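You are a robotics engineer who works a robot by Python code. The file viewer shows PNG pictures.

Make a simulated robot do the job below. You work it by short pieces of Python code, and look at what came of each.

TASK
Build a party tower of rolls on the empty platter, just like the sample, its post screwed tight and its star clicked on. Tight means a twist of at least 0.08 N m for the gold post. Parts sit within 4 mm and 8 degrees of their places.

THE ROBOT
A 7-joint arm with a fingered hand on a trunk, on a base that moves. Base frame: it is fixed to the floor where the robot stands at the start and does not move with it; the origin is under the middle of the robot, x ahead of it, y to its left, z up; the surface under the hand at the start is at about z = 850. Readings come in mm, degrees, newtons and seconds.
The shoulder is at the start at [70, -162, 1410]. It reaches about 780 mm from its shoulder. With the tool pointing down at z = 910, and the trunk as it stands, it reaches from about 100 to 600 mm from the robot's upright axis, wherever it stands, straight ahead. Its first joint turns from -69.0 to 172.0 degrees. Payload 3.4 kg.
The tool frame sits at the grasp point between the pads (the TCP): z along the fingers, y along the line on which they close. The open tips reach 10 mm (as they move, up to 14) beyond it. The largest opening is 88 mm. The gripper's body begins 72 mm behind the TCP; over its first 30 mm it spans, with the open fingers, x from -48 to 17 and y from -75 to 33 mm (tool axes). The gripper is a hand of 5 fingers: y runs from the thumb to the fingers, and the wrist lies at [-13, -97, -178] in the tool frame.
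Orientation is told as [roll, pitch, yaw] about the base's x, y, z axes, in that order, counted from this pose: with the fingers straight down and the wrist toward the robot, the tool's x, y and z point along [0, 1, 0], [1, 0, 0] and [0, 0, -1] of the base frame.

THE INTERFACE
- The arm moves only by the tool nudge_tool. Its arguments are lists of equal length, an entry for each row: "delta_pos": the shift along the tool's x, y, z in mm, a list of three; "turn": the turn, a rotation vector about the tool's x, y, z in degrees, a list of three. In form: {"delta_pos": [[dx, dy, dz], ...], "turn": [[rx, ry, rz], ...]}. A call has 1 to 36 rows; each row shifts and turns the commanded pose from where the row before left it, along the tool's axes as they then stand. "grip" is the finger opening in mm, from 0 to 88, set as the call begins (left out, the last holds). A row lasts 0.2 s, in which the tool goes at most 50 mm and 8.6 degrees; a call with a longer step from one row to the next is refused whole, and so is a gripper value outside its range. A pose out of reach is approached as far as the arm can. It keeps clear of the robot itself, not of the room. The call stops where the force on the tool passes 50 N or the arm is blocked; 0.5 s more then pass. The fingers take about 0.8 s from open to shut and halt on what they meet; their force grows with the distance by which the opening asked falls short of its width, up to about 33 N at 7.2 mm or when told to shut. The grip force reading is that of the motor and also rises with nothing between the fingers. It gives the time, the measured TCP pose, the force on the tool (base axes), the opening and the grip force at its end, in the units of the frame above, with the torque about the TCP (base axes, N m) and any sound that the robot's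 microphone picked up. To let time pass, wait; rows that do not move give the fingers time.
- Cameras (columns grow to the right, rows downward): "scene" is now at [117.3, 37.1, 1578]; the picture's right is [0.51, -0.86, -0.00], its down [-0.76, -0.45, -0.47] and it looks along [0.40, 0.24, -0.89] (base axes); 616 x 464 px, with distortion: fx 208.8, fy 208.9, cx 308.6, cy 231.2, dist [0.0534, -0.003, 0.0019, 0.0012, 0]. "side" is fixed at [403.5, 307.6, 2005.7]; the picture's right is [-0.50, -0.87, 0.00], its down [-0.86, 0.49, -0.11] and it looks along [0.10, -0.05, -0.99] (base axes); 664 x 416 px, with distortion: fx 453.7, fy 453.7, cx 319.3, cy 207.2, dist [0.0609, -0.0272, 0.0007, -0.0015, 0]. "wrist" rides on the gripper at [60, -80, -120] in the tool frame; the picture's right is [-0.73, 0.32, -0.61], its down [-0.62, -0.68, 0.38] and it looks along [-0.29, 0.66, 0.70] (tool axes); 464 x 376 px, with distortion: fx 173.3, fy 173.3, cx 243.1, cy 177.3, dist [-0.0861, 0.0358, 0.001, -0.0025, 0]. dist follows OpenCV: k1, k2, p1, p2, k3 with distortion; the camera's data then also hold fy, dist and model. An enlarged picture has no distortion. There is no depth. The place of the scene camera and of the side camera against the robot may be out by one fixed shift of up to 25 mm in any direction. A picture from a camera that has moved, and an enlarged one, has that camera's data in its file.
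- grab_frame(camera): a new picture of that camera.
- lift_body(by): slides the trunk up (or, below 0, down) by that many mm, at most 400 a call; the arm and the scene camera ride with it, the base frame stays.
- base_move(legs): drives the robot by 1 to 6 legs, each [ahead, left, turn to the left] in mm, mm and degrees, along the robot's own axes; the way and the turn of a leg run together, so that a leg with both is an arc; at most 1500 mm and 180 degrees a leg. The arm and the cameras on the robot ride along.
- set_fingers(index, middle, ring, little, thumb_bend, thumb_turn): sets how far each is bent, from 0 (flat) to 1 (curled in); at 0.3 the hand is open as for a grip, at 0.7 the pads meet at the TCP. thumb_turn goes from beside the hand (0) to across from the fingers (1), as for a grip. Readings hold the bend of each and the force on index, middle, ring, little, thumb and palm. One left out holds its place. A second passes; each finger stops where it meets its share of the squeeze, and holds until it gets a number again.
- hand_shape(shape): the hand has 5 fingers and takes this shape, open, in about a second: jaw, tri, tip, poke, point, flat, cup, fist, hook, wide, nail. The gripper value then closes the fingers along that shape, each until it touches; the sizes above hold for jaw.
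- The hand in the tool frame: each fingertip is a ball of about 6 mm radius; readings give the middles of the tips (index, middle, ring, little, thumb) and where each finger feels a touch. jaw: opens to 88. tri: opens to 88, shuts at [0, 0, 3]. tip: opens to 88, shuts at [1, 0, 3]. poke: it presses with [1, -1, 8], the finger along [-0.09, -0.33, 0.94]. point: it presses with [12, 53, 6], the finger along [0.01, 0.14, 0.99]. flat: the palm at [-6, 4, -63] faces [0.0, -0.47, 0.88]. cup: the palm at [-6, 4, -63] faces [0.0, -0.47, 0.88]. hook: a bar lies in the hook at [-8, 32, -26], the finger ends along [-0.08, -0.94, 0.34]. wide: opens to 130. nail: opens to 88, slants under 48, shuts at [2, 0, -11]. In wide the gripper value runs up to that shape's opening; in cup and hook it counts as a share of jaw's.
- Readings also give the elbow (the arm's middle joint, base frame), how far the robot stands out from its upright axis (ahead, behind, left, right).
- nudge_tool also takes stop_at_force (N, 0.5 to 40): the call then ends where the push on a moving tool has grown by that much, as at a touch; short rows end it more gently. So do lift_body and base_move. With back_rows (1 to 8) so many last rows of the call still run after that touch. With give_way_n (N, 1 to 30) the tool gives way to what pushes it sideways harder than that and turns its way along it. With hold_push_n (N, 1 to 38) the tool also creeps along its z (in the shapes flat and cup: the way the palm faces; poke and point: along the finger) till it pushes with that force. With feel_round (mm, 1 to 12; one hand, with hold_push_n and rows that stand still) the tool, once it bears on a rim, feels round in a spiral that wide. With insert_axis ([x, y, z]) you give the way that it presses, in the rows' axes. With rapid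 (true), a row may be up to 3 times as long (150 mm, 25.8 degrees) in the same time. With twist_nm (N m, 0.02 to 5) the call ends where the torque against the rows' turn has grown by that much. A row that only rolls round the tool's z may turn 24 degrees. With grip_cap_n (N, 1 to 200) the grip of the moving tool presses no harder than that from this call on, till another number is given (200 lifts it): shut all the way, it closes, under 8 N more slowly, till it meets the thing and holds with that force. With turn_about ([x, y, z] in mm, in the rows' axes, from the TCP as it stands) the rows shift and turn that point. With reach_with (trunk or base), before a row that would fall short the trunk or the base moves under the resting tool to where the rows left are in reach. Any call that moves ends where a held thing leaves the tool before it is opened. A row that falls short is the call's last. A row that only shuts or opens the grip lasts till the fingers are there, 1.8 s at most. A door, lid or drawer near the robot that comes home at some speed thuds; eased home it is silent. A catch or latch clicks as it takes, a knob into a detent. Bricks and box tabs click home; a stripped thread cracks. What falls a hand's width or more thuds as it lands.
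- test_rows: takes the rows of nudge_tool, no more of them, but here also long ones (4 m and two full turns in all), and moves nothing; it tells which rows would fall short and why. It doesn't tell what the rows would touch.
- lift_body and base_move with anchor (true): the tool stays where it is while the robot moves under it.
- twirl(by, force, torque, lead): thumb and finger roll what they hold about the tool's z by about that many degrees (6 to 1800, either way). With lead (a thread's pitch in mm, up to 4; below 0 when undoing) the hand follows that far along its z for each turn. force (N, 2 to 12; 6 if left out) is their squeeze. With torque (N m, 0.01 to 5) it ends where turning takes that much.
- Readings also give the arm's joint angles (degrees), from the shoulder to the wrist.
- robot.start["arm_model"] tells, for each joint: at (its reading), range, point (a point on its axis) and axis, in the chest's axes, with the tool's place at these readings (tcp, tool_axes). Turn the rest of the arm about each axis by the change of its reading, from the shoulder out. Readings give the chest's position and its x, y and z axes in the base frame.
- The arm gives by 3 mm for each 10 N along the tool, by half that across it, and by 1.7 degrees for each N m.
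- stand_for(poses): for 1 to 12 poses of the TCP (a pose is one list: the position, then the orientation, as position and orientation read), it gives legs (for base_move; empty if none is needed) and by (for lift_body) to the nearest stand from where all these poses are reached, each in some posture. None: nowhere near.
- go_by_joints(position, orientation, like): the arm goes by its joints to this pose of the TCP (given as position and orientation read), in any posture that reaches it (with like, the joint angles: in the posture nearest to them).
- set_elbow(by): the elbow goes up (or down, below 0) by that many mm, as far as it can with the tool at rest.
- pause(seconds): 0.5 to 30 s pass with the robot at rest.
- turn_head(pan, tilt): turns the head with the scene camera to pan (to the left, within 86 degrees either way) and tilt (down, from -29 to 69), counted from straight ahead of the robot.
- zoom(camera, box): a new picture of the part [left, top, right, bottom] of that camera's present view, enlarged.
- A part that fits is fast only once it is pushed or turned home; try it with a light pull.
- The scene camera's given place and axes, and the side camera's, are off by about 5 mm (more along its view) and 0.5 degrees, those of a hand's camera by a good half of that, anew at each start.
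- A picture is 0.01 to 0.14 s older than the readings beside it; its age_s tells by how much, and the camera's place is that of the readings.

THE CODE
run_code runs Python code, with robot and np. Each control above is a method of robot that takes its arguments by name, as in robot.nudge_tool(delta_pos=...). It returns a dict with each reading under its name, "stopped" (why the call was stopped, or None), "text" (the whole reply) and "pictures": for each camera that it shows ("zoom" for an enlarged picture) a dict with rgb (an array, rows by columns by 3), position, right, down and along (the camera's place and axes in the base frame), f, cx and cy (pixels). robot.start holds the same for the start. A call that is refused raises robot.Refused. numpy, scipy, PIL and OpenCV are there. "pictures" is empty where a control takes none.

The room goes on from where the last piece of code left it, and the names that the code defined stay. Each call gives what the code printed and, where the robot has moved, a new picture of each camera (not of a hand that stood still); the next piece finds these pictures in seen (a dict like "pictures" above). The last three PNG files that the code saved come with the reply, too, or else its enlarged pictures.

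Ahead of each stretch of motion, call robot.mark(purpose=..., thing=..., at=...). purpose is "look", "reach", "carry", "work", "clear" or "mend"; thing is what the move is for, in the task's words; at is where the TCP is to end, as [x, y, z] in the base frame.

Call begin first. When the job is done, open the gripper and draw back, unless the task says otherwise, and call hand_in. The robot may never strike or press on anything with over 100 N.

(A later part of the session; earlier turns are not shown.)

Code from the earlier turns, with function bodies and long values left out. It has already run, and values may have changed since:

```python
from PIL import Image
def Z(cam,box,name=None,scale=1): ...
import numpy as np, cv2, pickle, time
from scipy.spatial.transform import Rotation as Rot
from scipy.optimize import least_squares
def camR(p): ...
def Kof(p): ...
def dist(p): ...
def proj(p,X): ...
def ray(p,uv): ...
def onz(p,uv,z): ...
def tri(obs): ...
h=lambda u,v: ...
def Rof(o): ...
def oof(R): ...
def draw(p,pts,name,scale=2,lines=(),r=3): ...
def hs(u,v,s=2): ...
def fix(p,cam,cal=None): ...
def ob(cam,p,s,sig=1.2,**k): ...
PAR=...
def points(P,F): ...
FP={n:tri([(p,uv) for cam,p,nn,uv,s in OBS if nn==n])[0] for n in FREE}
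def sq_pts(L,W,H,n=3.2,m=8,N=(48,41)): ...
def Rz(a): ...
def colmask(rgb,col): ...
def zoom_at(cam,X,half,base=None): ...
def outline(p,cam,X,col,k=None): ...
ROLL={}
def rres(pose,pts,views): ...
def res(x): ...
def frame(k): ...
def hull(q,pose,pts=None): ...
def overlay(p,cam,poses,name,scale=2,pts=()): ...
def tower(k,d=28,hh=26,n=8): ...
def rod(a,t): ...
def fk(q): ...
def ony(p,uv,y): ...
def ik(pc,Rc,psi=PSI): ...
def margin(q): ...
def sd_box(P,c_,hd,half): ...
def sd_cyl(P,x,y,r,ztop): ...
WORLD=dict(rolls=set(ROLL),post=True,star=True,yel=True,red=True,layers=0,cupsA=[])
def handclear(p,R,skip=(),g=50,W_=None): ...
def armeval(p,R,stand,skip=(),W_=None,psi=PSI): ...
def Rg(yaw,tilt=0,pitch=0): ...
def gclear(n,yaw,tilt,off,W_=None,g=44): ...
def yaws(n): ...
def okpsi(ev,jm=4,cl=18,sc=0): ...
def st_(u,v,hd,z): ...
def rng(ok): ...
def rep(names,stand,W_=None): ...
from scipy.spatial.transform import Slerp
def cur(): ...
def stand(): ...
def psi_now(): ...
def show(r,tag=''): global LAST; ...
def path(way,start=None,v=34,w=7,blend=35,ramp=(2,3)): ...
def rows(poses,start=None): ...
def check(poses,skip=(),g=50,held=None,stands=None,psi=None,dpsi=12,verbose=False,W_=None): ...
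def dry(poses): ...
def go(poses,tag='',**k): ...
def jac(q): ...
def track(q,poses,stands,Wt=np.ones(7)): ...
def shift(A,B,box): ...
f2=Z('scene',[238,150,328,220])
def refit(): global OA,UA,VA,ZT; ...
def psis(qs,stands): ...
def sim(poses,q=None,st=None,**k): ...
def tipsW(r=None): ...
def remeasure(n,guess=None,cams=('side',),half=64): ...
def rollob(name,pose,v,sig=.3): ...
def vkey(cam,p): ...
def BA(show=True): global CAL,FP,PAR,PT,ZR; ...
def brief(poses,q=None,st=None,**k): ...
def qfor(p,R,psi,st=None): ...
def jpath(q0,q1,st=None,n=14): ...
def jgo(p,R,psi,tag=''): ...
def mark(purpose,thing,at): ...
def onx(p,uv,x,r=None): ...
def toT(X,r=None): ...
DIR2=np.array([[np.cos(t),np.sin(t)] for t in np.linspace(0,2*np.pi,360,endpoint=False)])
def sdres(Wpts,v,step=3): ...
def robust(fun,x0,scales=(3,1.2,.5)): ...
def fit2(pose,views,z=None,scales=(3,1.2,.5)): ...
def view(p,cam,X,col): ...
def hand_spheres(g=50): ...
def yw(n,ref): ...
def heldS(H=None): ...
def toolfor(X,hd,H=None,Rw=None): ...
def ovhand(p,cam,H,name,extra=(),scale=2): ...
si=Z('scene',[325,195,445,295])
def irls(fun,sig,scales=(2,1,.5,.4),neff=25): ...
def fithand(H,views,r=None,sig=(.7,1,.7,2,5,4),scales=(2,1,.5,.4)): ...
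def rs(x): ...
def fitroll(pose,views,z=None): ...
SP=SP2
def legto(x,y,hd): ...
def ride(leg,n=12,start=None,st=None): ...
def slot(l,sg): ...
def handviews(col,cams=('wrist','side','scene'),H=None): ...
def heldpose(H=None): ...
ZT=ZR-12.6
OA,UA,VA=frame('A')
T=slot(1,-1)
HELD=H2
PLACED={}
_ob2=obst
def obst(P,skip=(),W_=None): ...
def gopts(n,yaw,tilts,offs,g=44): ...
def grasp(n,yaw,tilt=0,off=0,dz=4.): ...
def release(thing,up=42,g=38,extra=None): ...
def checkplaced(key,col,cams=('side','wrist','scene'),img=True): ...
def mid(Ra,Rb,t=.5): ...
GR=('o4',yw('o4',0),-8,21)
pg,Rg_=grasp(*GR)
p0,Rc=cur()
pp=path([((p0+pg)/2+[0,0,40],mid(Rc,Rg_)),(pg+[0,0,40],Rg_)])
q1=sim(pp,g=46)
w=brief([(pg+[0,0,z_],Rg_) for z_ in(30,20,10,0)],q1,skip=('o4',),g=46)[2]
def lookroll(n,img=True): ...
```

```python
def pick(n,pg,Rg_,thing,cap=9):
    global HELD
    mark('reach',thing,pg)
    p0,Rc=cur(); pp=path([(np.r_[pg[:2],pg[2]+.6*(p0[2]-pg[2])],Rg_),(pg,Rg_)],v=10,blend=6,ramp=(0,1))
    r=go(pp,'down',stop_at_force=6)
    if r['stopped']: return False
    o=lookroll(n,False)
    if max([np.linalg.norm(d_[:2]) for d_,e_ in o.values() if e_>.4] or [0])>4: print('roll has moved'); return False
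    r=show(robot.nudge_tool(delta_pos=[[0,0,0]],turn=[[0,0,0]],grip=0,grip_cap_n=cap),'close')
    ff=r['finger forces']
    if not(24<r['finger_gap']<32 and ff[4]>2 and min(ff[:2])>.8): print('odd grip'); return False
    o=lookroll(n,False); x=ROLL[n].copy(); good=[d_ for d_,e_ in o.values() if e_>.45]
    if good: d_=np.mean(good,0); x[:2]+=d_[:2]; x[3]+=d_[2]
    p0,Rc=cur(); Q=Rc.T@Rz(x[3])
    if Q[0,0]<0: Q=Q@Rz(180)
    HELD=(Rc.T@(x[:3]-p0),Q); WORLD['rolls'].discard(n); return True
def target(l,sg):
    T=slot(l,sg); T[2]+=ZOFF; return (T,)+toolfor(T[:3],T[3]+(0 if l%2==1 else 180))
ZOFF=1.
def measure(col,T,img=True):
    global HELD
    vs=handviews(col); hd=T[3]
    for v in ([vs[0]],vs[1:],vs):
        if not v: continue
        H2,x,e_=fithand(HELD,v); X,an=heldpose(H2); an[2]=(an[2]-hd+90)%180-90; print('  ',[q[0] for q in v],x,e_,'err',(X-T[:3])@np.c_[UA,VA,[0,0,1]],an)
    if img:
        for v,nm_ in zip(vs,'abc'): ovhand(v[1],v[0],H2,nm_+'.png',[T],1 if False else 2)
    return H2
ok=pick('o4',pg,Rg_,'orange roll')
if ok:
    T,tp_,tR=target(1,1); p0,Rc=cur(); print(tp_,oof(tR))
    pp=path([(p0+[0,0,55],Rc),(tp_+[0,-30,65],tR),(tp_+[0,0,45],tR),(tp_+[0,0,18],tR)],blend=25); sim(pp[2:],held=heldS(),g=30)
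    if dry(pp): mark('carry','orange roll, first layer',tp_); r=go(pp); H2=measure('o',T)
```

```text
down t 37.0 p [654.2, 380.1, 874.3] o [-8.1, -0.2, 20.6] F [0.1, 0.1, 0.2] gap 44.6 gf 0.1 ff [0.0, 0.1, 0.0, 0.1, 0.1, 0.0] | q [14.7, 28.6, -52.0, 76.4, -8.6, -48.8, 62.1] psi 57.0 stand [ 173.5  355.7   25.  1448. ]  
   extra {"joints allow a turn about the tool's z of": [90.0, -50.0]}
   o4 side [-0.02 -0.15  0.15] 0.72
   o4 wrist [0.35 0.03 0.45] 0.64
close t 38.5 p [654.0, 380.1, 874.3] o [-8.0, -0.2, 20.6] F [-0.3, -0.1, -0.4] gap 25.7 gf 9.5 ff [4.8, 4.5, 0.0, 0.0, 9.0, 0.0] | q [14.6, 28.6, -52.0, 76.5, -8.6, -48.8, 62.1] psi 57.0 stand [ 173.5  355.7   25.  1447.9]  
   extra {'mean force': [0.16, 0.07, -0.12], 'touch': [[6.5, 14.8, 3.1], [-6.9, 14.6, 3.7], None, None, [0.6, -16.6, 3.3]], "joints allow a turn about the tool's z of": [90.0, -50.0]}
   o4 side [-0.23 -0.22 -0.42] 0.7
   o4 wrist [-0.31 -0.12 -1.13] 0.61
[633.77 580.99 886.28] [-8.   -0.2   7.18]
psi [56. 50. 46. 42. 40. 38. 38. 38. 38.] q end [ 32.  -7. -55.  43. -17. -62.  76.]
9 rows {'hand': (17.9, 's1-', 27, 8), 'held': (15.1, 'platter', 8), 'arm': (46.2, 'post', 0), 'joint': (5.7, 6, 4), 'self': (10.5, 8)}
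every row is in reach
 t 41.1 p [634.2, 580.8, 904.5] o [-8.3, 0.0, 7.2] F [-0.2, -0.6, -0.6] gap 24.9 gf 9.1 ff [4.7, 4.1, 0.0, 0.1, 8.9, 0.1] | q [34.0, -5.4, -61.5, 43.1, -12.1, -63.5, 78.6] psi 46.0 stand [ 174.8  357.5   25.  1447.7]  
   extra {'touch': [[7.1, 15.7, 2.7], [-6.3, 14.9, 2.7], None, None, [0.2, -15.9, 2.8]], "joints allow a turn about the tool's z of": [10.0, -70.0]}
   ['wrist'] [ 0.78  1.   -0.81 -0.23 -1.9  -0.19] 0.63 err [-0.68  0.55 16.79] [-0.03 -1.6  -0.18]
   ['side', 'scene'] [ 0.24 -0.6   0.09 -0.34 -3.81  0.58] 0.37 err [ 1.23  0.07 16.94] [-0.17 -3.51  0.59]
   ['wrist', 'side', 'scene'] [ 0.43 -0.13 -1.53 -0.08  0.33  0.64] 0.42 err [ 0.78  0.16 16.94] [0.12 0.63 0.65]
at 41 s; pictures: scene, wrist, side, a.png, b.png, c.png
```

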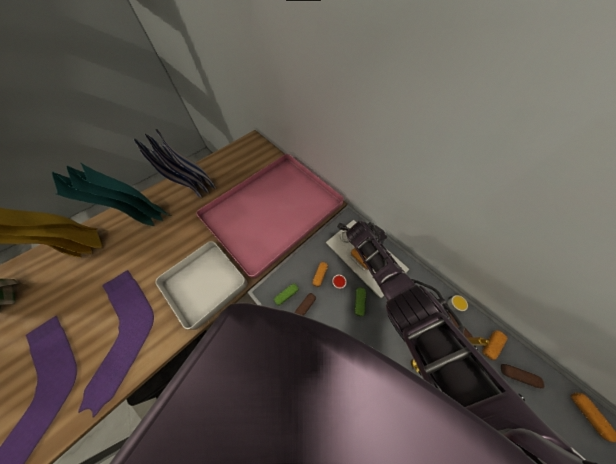

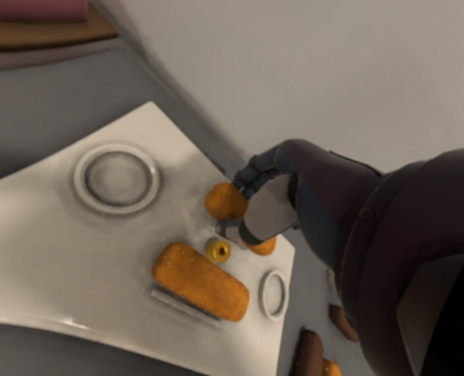

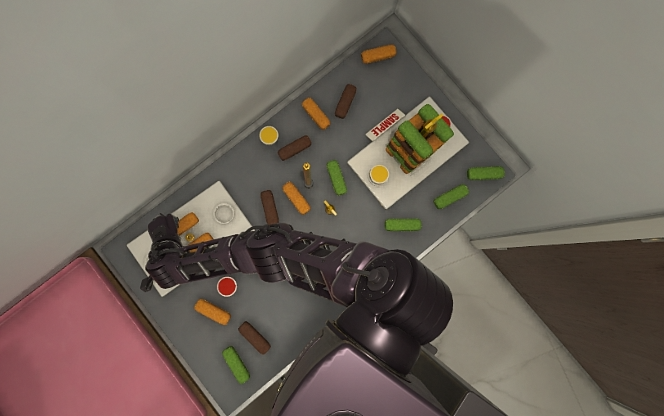

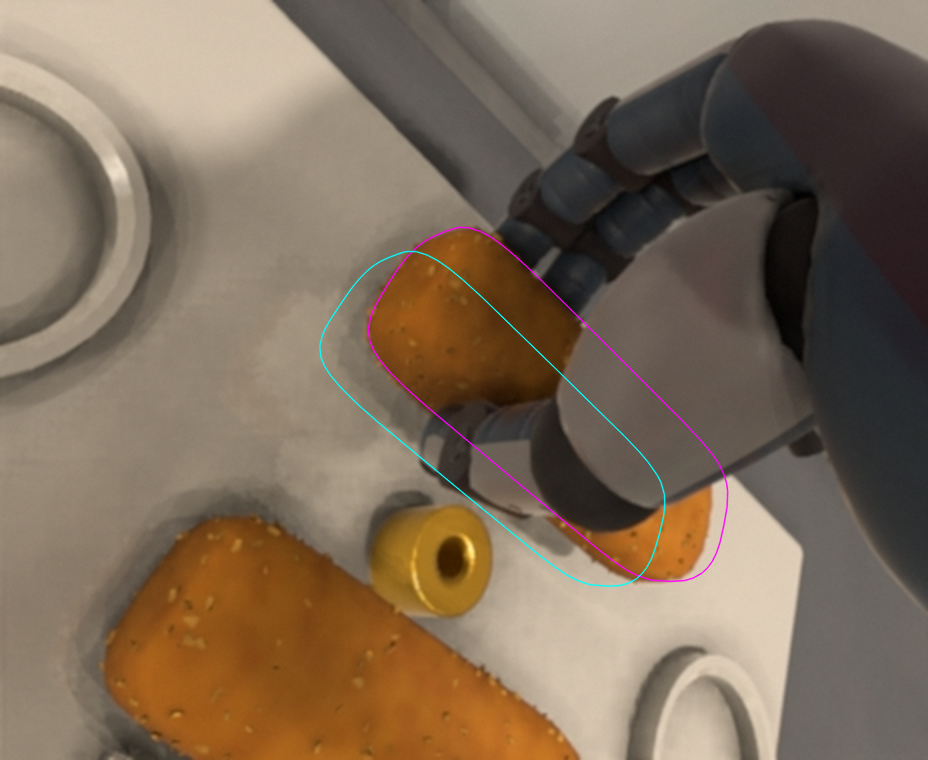

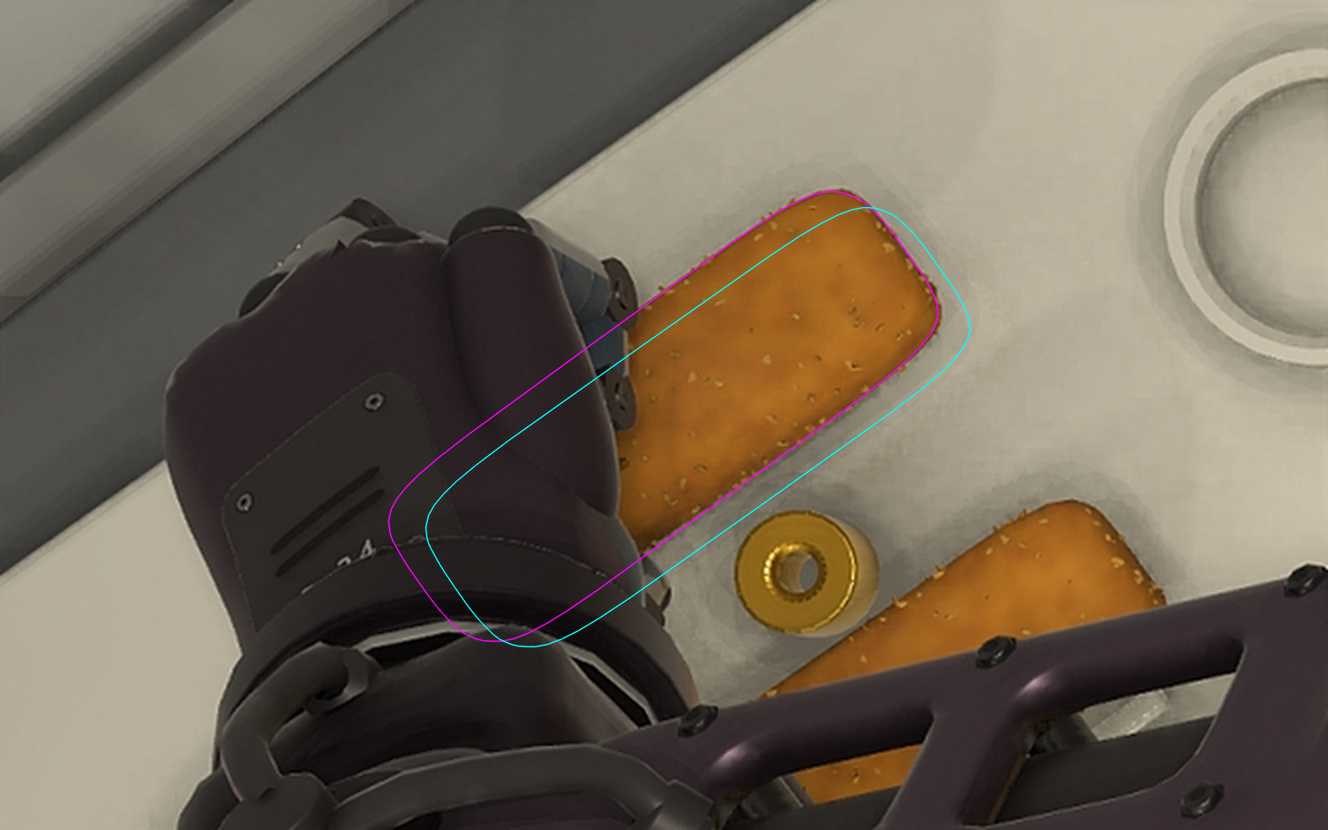

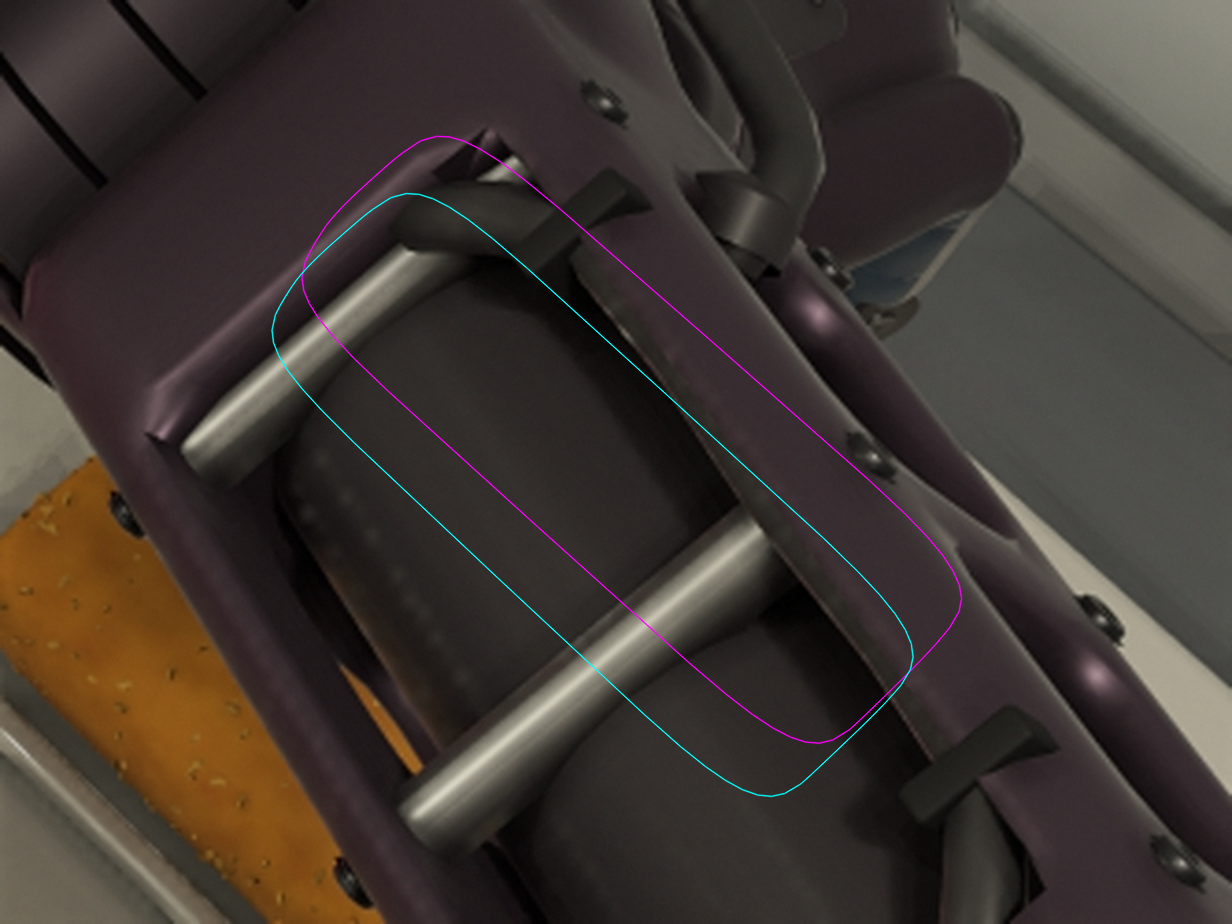

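```python
def view2(p,cam,Wp,col):
    q=fix(p,cam); m=colmask(p['rgb'],col); X=Wp.mean(0); ppm=q['f']/np.dot(X-q['position'],q['along'])
    k=max(3,int(ppm*3)|1); ker=cv2.getStructuringElement(cv2.MORPH_ELLIPSE,(k,k))
    m=cv2.morphologyEx(m,cv2.MORPH_CLOSE,np.ones((3,3),np.uint8)); cs,_=cv2.findContours(m,cv2.RETR_EXTERNAL,cv2.CHAIN_APPROX_NONE); m=np.zeros_like(m); cv2.drawContours(m,cs,-1,1,-1)
    m=cv2.morphologyEx(m,cv2.MORPH_OPEN,ker); cs,_=cv2.findContours(m,cv2.RETR_EXTERNAL,cv2.CHAIN_APPROX_NONE)
    if not cs: raise ValueError('none')
    c_=np.concatenate([x[:,0,:] for x in cs]).astype(float); uv=proj(q,Wp); sd_=(c_@DIR2[::3].T-(uv@DIR2[::3].T).max(0)).max(1)/ppm
    c_=c_[np.abs(sd_)<6]
    if len(c_)<60: raise ValueError('few')
    return (cam,p,c_,ppm)
def handviews(col,cams=('wrist','side','scene'),H=None):
    p0,Rc=cur(); H=H or HELD; X=p0+Rc@H[0]; Wp=(SP@H[1].T+H[0])@Rc.T+p0; vs=[]
    for cam in cams:
        p=Z('wrist',[150,135,300,290]) if cam=='wrist' else zoom_at(cam,X,75)
        try:
            v=view2(p,cam,Wp,col); e_=np.mean(np.abs(sdres(Wp,v))<2.5)
            if e_>.45: vs.append(v)
        except Exception as ex: pass
    return vs
def setdown(T,hd=None,over=2.5):
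    tp_,tR=toolfor(T[:3],T[3] if hd is None else hd); p0,Rc=cur()
    pp=path([(tp_+[0,0,7],tR),(tp_+[0,0,-over],tR)],v=5,blend=4,ramp=(0,1))
    return go(pp,'set',stop_at_force=2.5)
HELD=measure('o',T,False)
r=setdown(T); H2=measure('o',T)
```

```text
['wrist'] [ 0.77  0.92 -0.96  0.41 -4.17  1.55] 0.82 err [ 0.06  0.61 15.74] [ 0.56 -3.87  1.54]
   ['side'] [ 0.26 -0.55  0.1  -0.03 -4.36  0.77] 0.91 err [ 1.24  0.11 16.73] [ 0.14 -4.06  0.78]
   ['wrist', 'side'] [ 0.51  0.24 -1.49  1.23 -3.77  1.99] 0.7 err [ 0.9   0.33 15.37] [ 1.37 -3.49  1.95]
set t 43.3 p [634.8, 580.6, 886.1] o [-11.7, -1.5, 5.2] F [0.1, -0.6, 1.0] gap 24.9 gf 9.3 ff [5.4, 4.2, 0.0, 0.0, 9.0, 0.1] | q [41.4, -14.7, -83.6, 18.9, 2.8, -55.5, 90.1] psi 61.0 stand [ 174.3  357.3   25.  1448.2]  
   extra {'touch': [[7.7, 15.1, 4.2], [-7.0, 14.4, 2.2], None, None, [0.0, -15.8, 3.5]], "joints allow a turn about the tool's z of": [0.0, -60.0]}
   ['wrist'] [-0.77  0.18  0.51 -0.08  0.16 -0.8 ] 0.69 err [ 0.34 -1.04 -1.13] [-0.15  0.1  -0.84]
   ['side'] [ 0.56 -0.38  0.1  -0.39 -0.81 -1.04] 0.78 err [ 0.82  0.33 -1.92] [-0.46 -0.88 -1.08]
   ['wrist', 'side'] [ 0.13 -0.01  0.5   0.11  0.86 -1.08] 0.66 err [ 0.41 -0.16 -0.87] [ 0.03  0.79 -1.13]
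at 43 s; pictures: scene, wrist, side, a.png, b.png
```

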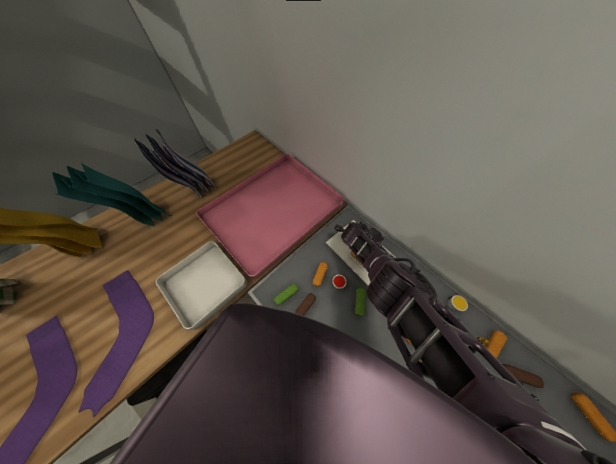

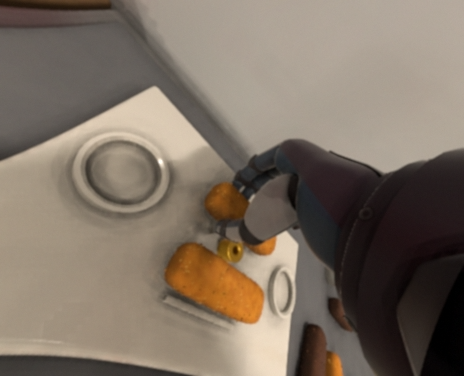

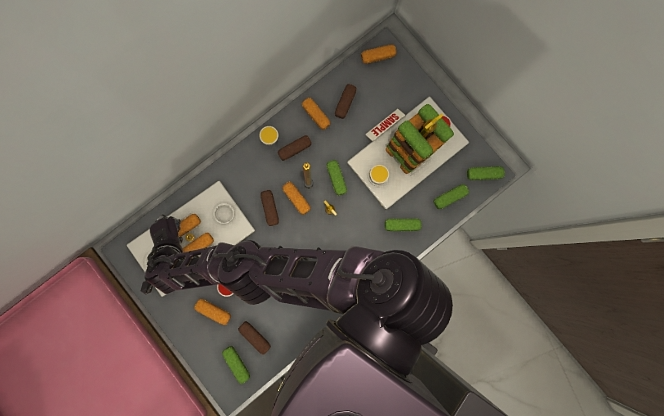

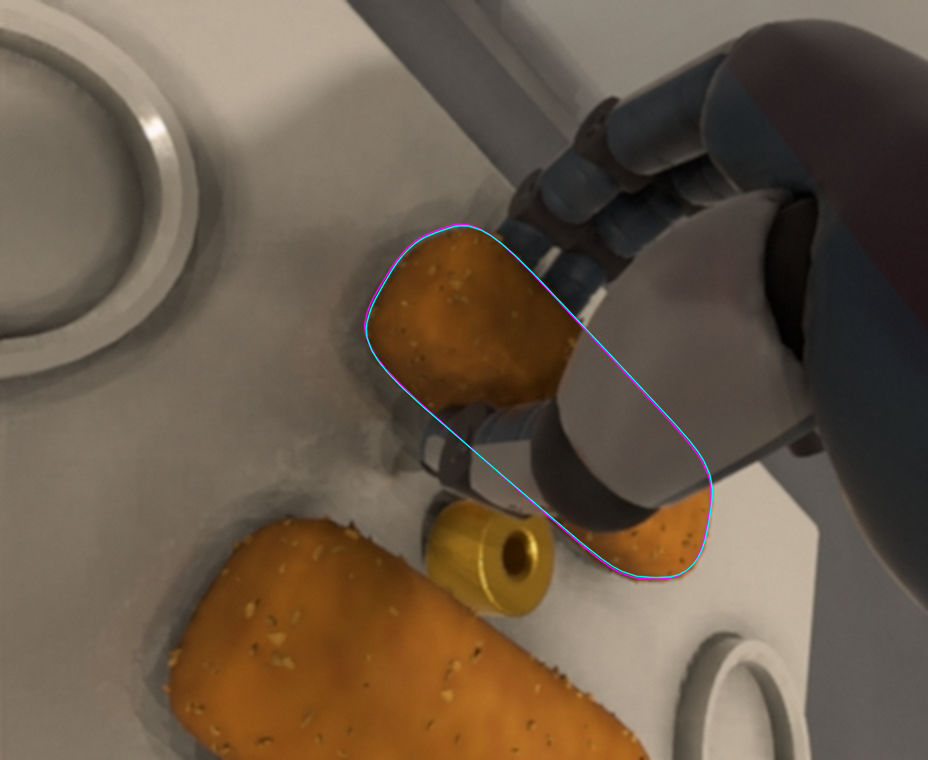

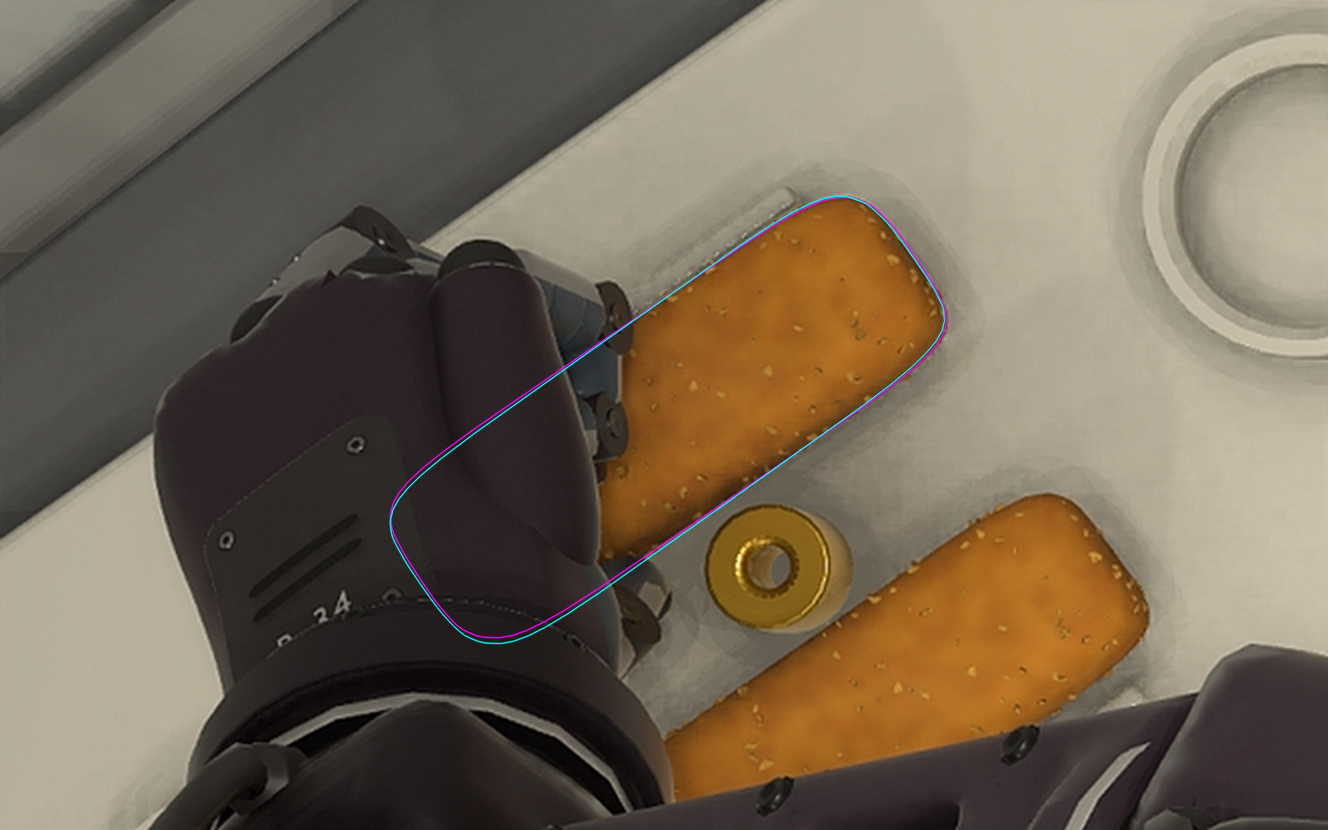

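```python
ZOFF=.3
PLACED['s1+']=slot(1,1); release('orange roll, first layer'); _=checkplaced('s1+','o',img=False)
def dip(cam,X,col,z=None,p=None):
    p=p or zoom_at(cam,X,38); q=fix(p,cam); hsv=cv2.cvtColor(cv2.GaussianBlur(p['rgb'],(0,0),.8),cv2.COLOR_RGB2HSV).astype(int); H,S,V=hsv[...,0],hsv[...,1],hsv[...,2]
    m=((((H<7)|(H>173))&(S>150)&(V>45)) if col=='red' else ((H>17)&(H<30)&(S>150)&(V>60))).astype(np.uint8)
    cs,_=cv2.findContours(m,cv2.RETR_EXTERNAL,cv2.CHAIN_APPROX_NONE); uv=proj(q,X)[0]; c_=max([x for x in cs if len(x)>40],key=lambda x:cv2.pointPolygonTest(x,(float(uv[0]),float(uv[1])),True))[:,0,:].astype(float)
    w=onz(q,c_,X[2] if z is None else z)[:,:2]
    s=least_squares(lambda x:np.r_[np.linalg.norm(w-x[:2],axis=1)-x[2],(x[2]-RDIP)*RW],np.r_[X[:2],20],loss='cauchy',f_scale=.3); return s.x,round(float(np.mean(np.abs(s.fun)<.5)),2),p
RDIP,RW=20,0
for cam in('side','scene'):
    for n in('red','yel'):
        try: print(cam,n,dip(cam,FP[n],n)[:2],FP[n])
        except Exception as ex: print(cam,n,'hidden')
def circ(c_,r_): t=np.linspace(0,2*np.pi,40); return np.array(c_)+r_*np.c_[np.cos(t),np.sin(t),0*t]
q=fix(si,'scene'); draw(fix(f2,'scene'),[], 'a.png',2,[circ(FP['red']+[0,0,.8],22.7),circ(np.r_[FP['red'][:2],ZT],17.5),circ(OA-102.2*VA+[0,0,8.5],21.5),circ(OA-102.2*VA+[0,0,8.5],26.3)])
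pg=np.r_[FP['red'][:2],FP['red'][2]-7.5]
for yw_ in (10,25,40,55,70): print(yw_,handclear(pg,Rg(yw_),('red',),62)[:2],handclear(OA-102.2*VA+[0,0,26],Rg(yw_),(),54)[:2])
```

```text
release t 46.2 p [632.9, 581.5, 928.4] o [-11.7, -1.5, 5.2] F [0.2, -0.5, 0.6] gap 37.3 gf 0.1 ff [0.1, 0.1, 0.0, 0.0, 0.0, 0.0] | q [43.4, -2.7, -84.4, 48.2, 5.9, -73.2, 89.3] psi 70.0 stand [ 174.7  357.4   25.  1447.5]  
   extra {"joints allow a turn about the tool's z of": [10.0, -70.0]}
  placed s1+ side [ 0.74  0.29 -0.02 -0.54] 0.73
  placed s1+ wrist [ 0.41 -2.15  0.11 -0.96] 0.75
  placed s1+ scene [-11.95   0.05  -0.16  -0.11] 0.08
side red (array([454.01, 531.2 ,  21.23]), 1.0) [454.02 530.9  891.57]
side yel (array([734.63, 257.87,  21.23]), 1.0) [734.62 257.84 891.61]
scene red (array([454.47, 530.61,  21.13]), 1.0) [454.02 530.9  891.57]
scene yel hidden
10 [(29.0, 'platter', 22), (36.0, 'o6', 27)] [(8.2, 'platter', 19), (43.4, 's1+', 19)]
25 [(29.1, 'platter', 22), (45.3, 'o6', 27)] [(8.2, 'platter', 19), (35.1, 's1+', 18)]
40 [(31.8, 'platter', 22), (40.6, 'o6', 19)] [(8.2, 'platter', 19), (27.5, 's1+', 18)]
55 [(31.6, 'o6', 19), (37.1, 'platter', 22)] [(8.2, 'platter', 19), (21.7, 's1+', 18)]
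70 [(24.0, 'o6', 18), (41.9, 'g5', 27)] [(8.2, 'platter', 19), (18.2, 's1+', 22)]
at 46 s; pictures: scene, wrist, side, a.png
```

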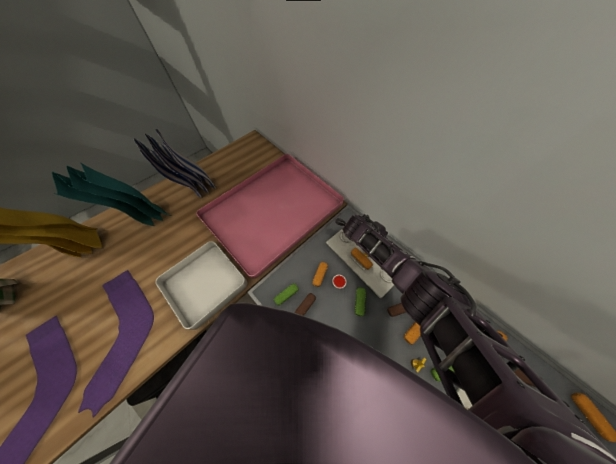

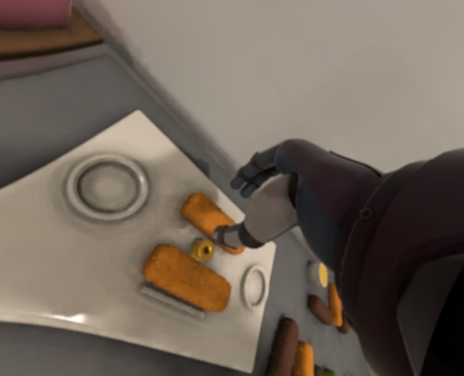

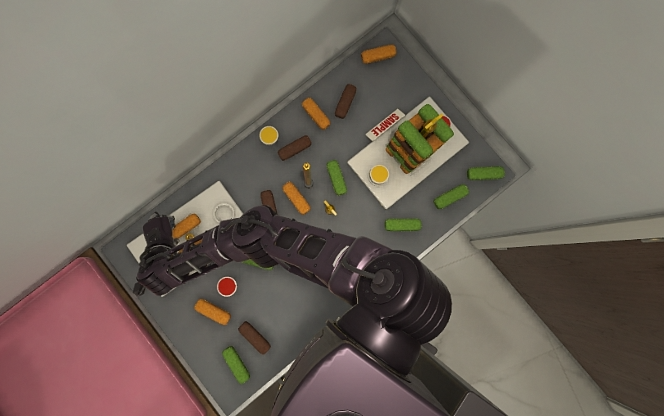

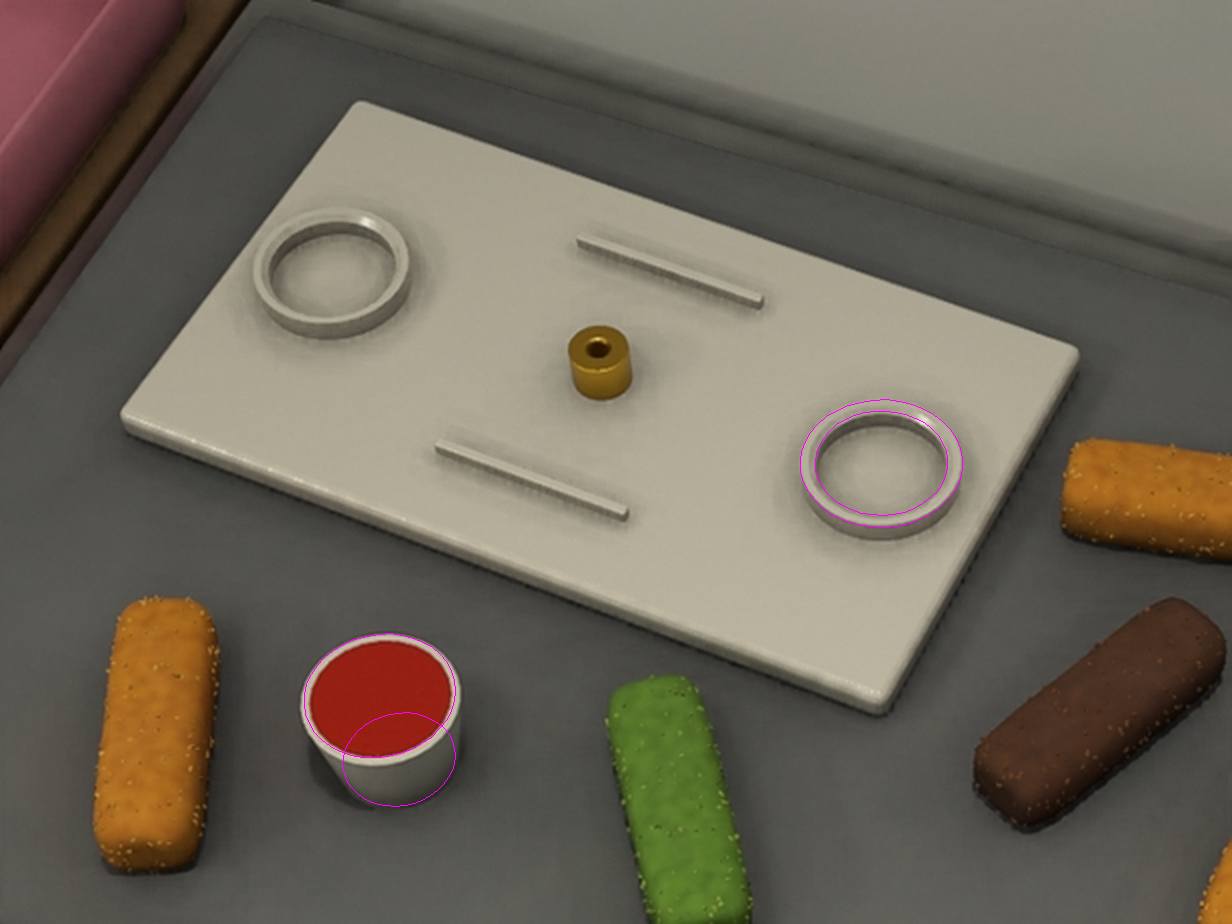

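```python
RDIP,RW=21.2,30
pg=np.r_[454.1,531.0,FP['red'][2]-7]; Rg_=Rg(38); p0,Rc=cur()
pp=path([((p0+pg)/2+[0,0,45],mid(Rc,Rg_)),(pg+[0,0,36],Rg_)]); q1=sim(pp,g=62)
if dry(pp):
    mark('reach','red dip cup',pg); r=go(pp,grip=64)
    for cam in('side','wrist','scene'):
        try: x,e_,p=dip(cam,FP['red'],'red'); print(cam,x,e_)
        except Exception as ex: print(cam,'hidden')
```

```text
psi [70. 72. 72. 72. 74. 74. 74. 76. 76.] q end [  33.   20. -100.   97.   -8.  -71.   91.]
9 rows {'hand': (20.4, 'red', 27, 7), 'arm': (81.3, 'post', 7), 'joint': (1.0, 6, 3), 'self': (27.0, 0)}
every row is in reach
 t 49.0 p [455.3, 529.7, 921.7] o [-0.3, -0.1, 37.8] F [-0.3, 0.0, -0.5] gap 64.9 gf 0.2 ff [0.0, 0.0, 0.0, 0.1, 0.0, 0.0] | q [31.9, 20.0, -98.7, 97.1, -8.9, -70.7, 89.6] psi 73.0 stand [ 174.7  356.2   25.  1448.8]  
   extra {"joints allow a turn about the tool's z of": [40.0, -220.0]}
side hidden
wrist [453.3  529.91  20.94] 1.0
scene [454.46 530.54  21.2 ] 0.56
at 49 s; pictures: scene, wrist, side, 265_zoom.png, 267_zoom.png, 269_zoom.png
```

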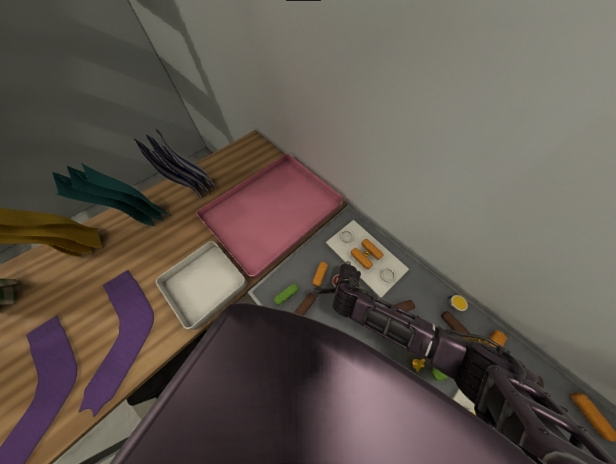

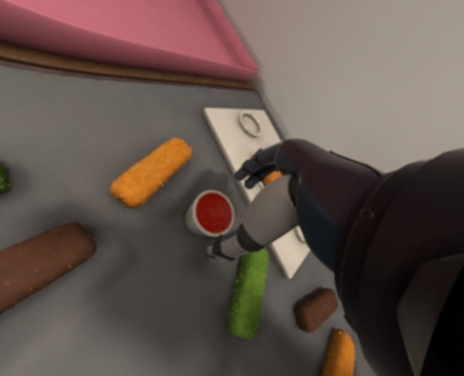

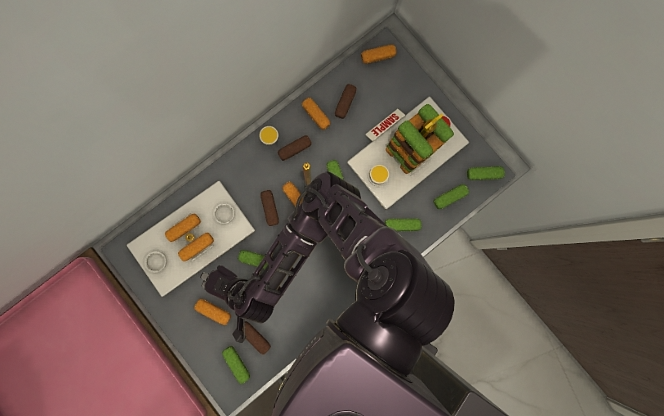

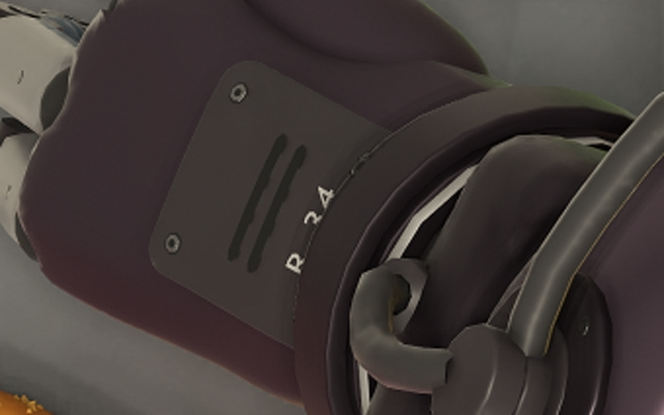

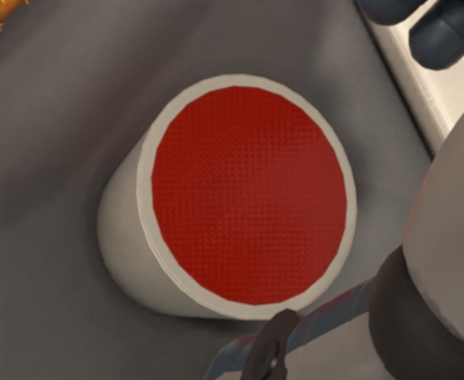

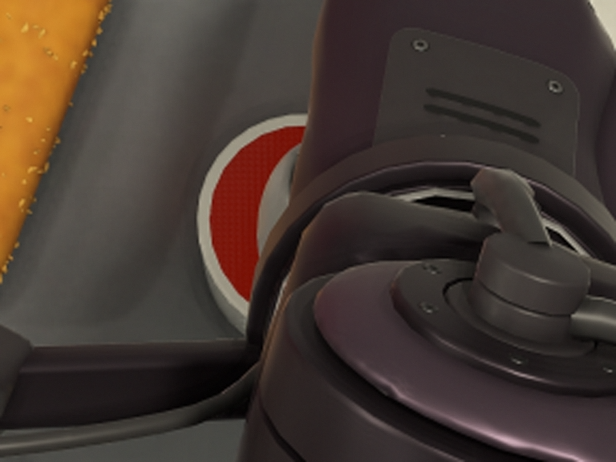

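```python
def cupT(col):
    p0,Rc=cur(); X=p0+Rc@CUPT; out={}
    for cam in('wrist','side','scene'):
        try:
            x,e_,p=dip(cam,X,col)
            if e_>.3: out[cam]=x[:2]; print('  ',cam,x,e_)
        except Exception as ex: pass
    return X,out
def pickcup(col,pg,Rg_):
    global CUPT
    mark('reach',{'red':'red','yel':'yellow'}[col]+' dip cup',pg)
    p0,Rc=cur(); pp=path([(np.r_[pg[:2],pg[2]+.6*(p0[2]-pg[2])],Rg_),(pg,Rg_)],v=10,blend=6,ramp=(0,1))
    r=go(pp,'down',stop_at_force=5)
    if r['stopped']: return False
    r=show(robot.nudge_tool(delta_pos=[[0,0,0]],turn=[[0,0,0]],grip=0,grip_cap_n=8),'close'); print(r['fingertips'])
    p0,Rc=cur(); CUPT=Rc.T@(FP[col]-p0); X,o=cupT(col); CUPT=Rc.T@(np.r_[np.mean(list(o.values()),0),X[2]]-p0); print(CUPT)
    return 35<r['finger_gap']<48 and r['finger forces'][4]>2
pg[:2]=[453.8,530.4]
ok=pickcup('red',pg,Rg_)
if ok:
    WORLD['red']=False; HCUP=FP['red'][2]-ZT; TC=OA-102.2*VA+[0,0,HCUP+ZOFF]; tR=Rg(30); tp_=TC-tR@CUPT; p0,Rc=cur()
    cupS=np.array([np.r_[CUPT+[0,0,HCUP-18],19]])
    pp=path([(p0+[0,0,52],Rc),(tp_+[0,0,42],tR),(tp_+[0,0,16],tR)],blend=20,v=28); sim(pp[2:],held=cupS,g=42)
    if dry(pp):
        mark('carry','red dip cup',tp_); r=go(pp); X,o=cupT('red'); print(X,TC)
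        wl=Z('wrist',[150,135,300,300]); draw(fix(wl,'wrist'),[],'a.png',2,[circ(X,21.2),circ(X-[0,0,HCUP],17.7),circ(OA-102.2*VA+[0,0,8.5],21.5)])
        Image.fromarray(zoom_at('scene',X,60)['rgb']).save('b.png')
```

```text
down t 50.9 p [453.1, 531.4, 884.1] o [0.3, 0.1, 37.9] F [-0.1, -0.1, 0.0] gap 64.9 gf 0.1 ff [0.0, 0.1, 0.1, 0.0, 0.0, 0.1] | q [30.0, 17.4, -99.7, 87.4, -11.3, -63.8, 92.8] psi 75.0 stand [ 174.3  355.    25.  1448.1]  
   extra {"joints allow a turn about the tool's z of": [50.0, -170.0]}
close t 52.9 p [453.1, 531.1, 883.8] o [0.3, 0.1, 37.8] F [-0.1, 0.8, 0.0] gap 37.4 gf 7.7 ff [3.8, 4.3, 0.0, 0.0, 8.1, 0.0] | q [30.0, 17.4, -99.7, 87.4, -11.4, -63.8, 92.9] psi 75.0 stand [ 174.4  355.    25.  1448.1]  
   extra {'mean force': [-0.13, 0.12, -0.01], 'touch': [[6.8, 20.2, 3.1], [-5.8, 19.2, 3.6], None, None, [0.2, -24.0, 2.0]], "joints allow a turn about the tool's z of": [50.0, -170.0]}
[[7.6, 23.9, 2.6], [-7.3, 22.0, 3.5], [-20.4, -5.4, -51.3], [-30.1, -5.6, -56.0], [-0.6, -28.0, 2.6]]
   wrist [451.5  530.13  20.8 ] 0.69
   scene [452.35 529.89  20.95] 0.54
[-0.1  -1.61 -7.76]
psi [74. 76. 80. 82. 84. 86. 88. 88. 90. 90.] q end [ 40.  34. -94.  86.   2. -49.  88.]
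10 rows {'hand': (22.8, 'platter', 19, 9), 'held': (6.7, 'platter', 9), 'arm': (48.5, 'post', 9), 'joint': (9.3, 6, 0), 'self': (66.7, 0)}
every row is in reach
 t 55.7 p [621.8, 455.1, 909.7] o [0.1, 0.0, 30.7] F [-0.2, 0.4, -0.2] gap 37.0 gf 7.9 ff [3.7, 4.3, 0.1, 0.0, 7.9, 0.1] | q [40.4, 33.5, -93.8, 85.2, 1.7, -48.2, 87.6] psi 89.0 stand [ 175.3  356.1   25.  1447. ]  
   extra {'touch': [[6.8, 19.6, 2.8], [-6.0, 19.1, 2.9], None, None, [0.1, -24.0, 1.5]], "joints allow a turn about the tool's z of": [120.0, -120.0]}
   wrist [620.23 452.79  21.3 ] 0.69
   side [1121.36 -851.08 1417.09] 0.32
   scene [619.25 454.13  21.2 ] 0.58
[620.48 454.18 917.46] [618.04 453.48 902.87]
at 56 s; pictures: scene, wrist, side, a.png, b.png
```

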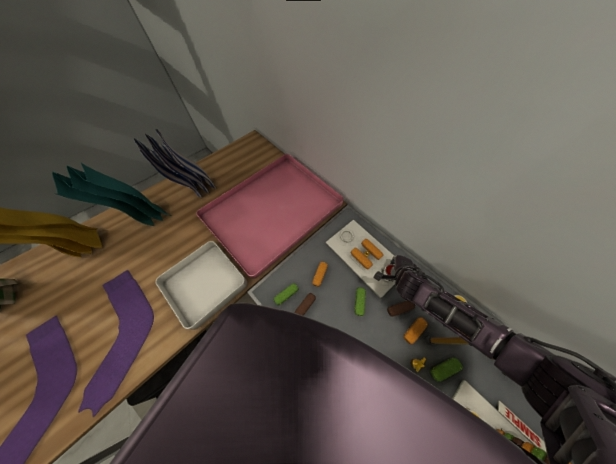

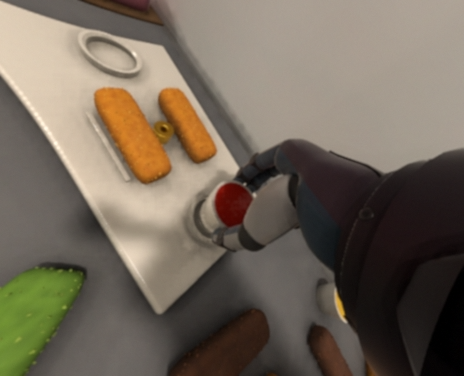

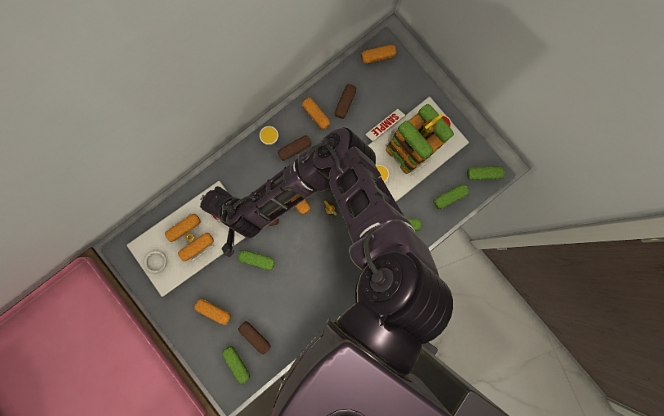

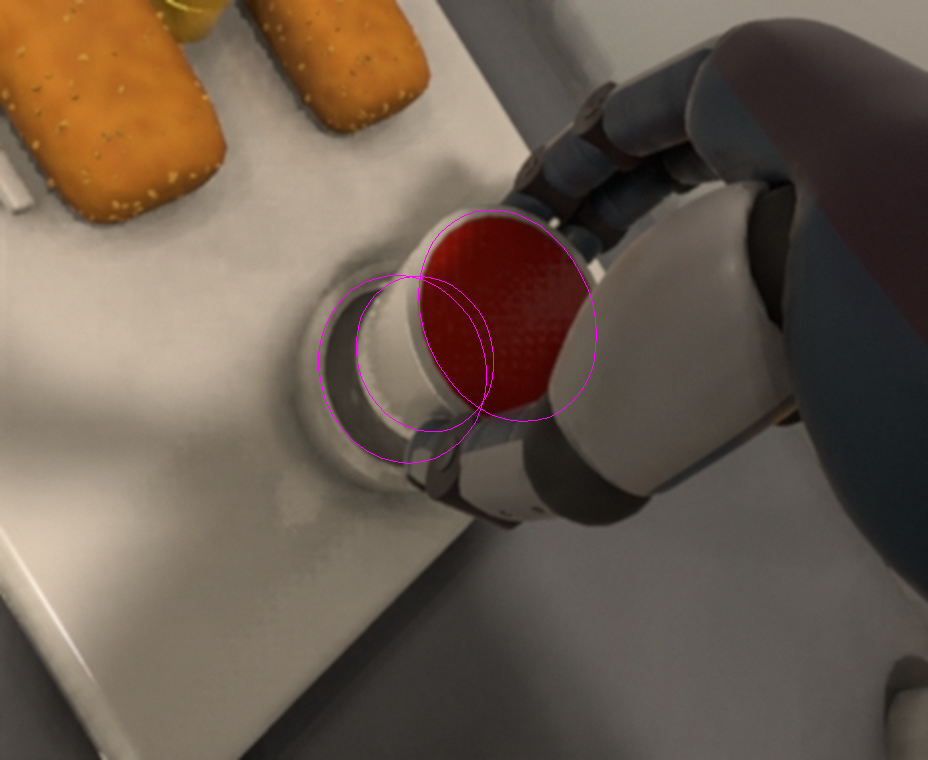

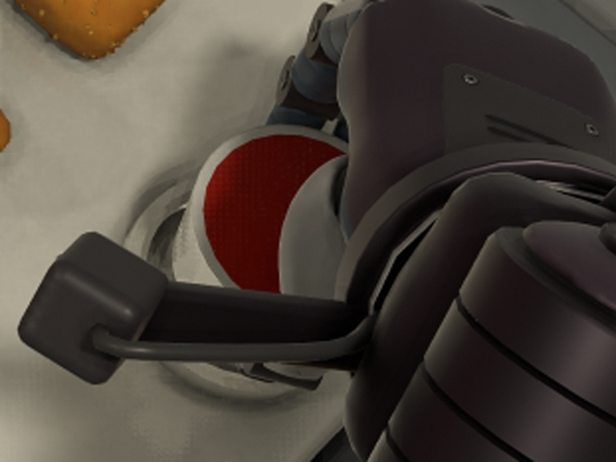

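```python
p0,Rc=cur(); CUPT=Rc.T@(np.array([619.8,453.6,X[2]])-p0); tp_=TC-tR@CUPT
pp=path([(tp_+[0,0,10],tR),(tp_+[0,0,-2.5],tR)],v=5,blend=3,ramp=(0,1)); r=go(pp,'set',stop_at_force=2.5); print(tp_)
def cupT(col):
    p0,Rc=cur(); X=p0+Rc@CUPT; out={}
    for cam in('wrist','side','scene'):
        try:
            x,e_,p=dip(cam,X,col)
            if e_>.3 and abs(x[2]-21.2)<1: out[cam]=x[:2]; print('  ',cam,x,e_)
        except Exception as ex: pass
    return X,out
X,o=cupT('red'); print(X,TC)
if abs(X[2]-TC[2])<2.5:
    release('red dip cup',up=40,g=56); WORLD['cupsA']=[-1]
    for cam in('wrist','scene','side'):
        try: print(cam,dip(cam,TC,'red')[:2])
        except Exception: pass
    Image.fromarray(zoom_at('wrist',TC,50)['rgb']).save('a.png')
```

```text
set t 57.3 p [619.1, 452.8, 895.3] o [-0.2, -0.1, 29.7] F [0.2, 0.6, 0.1] gap 36.9 gf 8.1 ff [3.7, 4.4, 0.0, 0.0, 8.2, 0.1] | q [38.4, 31.8, -93.0, 81.9, -0.5, -47.6, 89.0] psi 89.0 stand [ 175.4  356.1   25.  1447. ] STOP: stopped in row 4: the force on the tool changed by as much as was asked; the commanded pose now lies on the row's line, as far along as the tool got
   extra {'touch': [[7.0, 19.9, 3.4], [-6.3, 19.6, 2.8], None, None, [-0.3, -23.4, 1.9]], "joints allow a turn about the tool's z of": [50.0, -110.0], 'stopped in row 4': "the force on the tool changed by as much as was asked; the commanded pose now lies on the row's line, as far along as the tool got"}
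[620.07 454.95 895.11]
   wrist [618.38 454.24  21.2 ] 0.69
   side [616.69 453.7   21.2 ] 0.58
   scene [616.88 453.6   21.05] 0.58
[617.04 451.36 903.06] [618.04 453.48 902.87]
release t 59.6 p [620.2, 454.5, 935.3] o [-0.3, -0.2, 29.7] F [0.5, 0.1, 0.5] gap 55.4 gf 0.0 ff [0.0, 0.0, 0.0, 0.0, 0.0, 0.1] | q [41.1, 35.7, -91.9, 91.8, 3.5, -53.5, 85.7] psi 88.0 stand [ 175.3  356.    25.  1447. ]  
   extra {"joints allow a turn about the tool's z of": [40.0, -140.0]}
wrist (array([616.71, 454.42,  21.04]), 0.86)
scene (array([617.12, 453.84,  20.54]), 0.44)
at 60 s; pictures: scene, wrist, side, a.png
```

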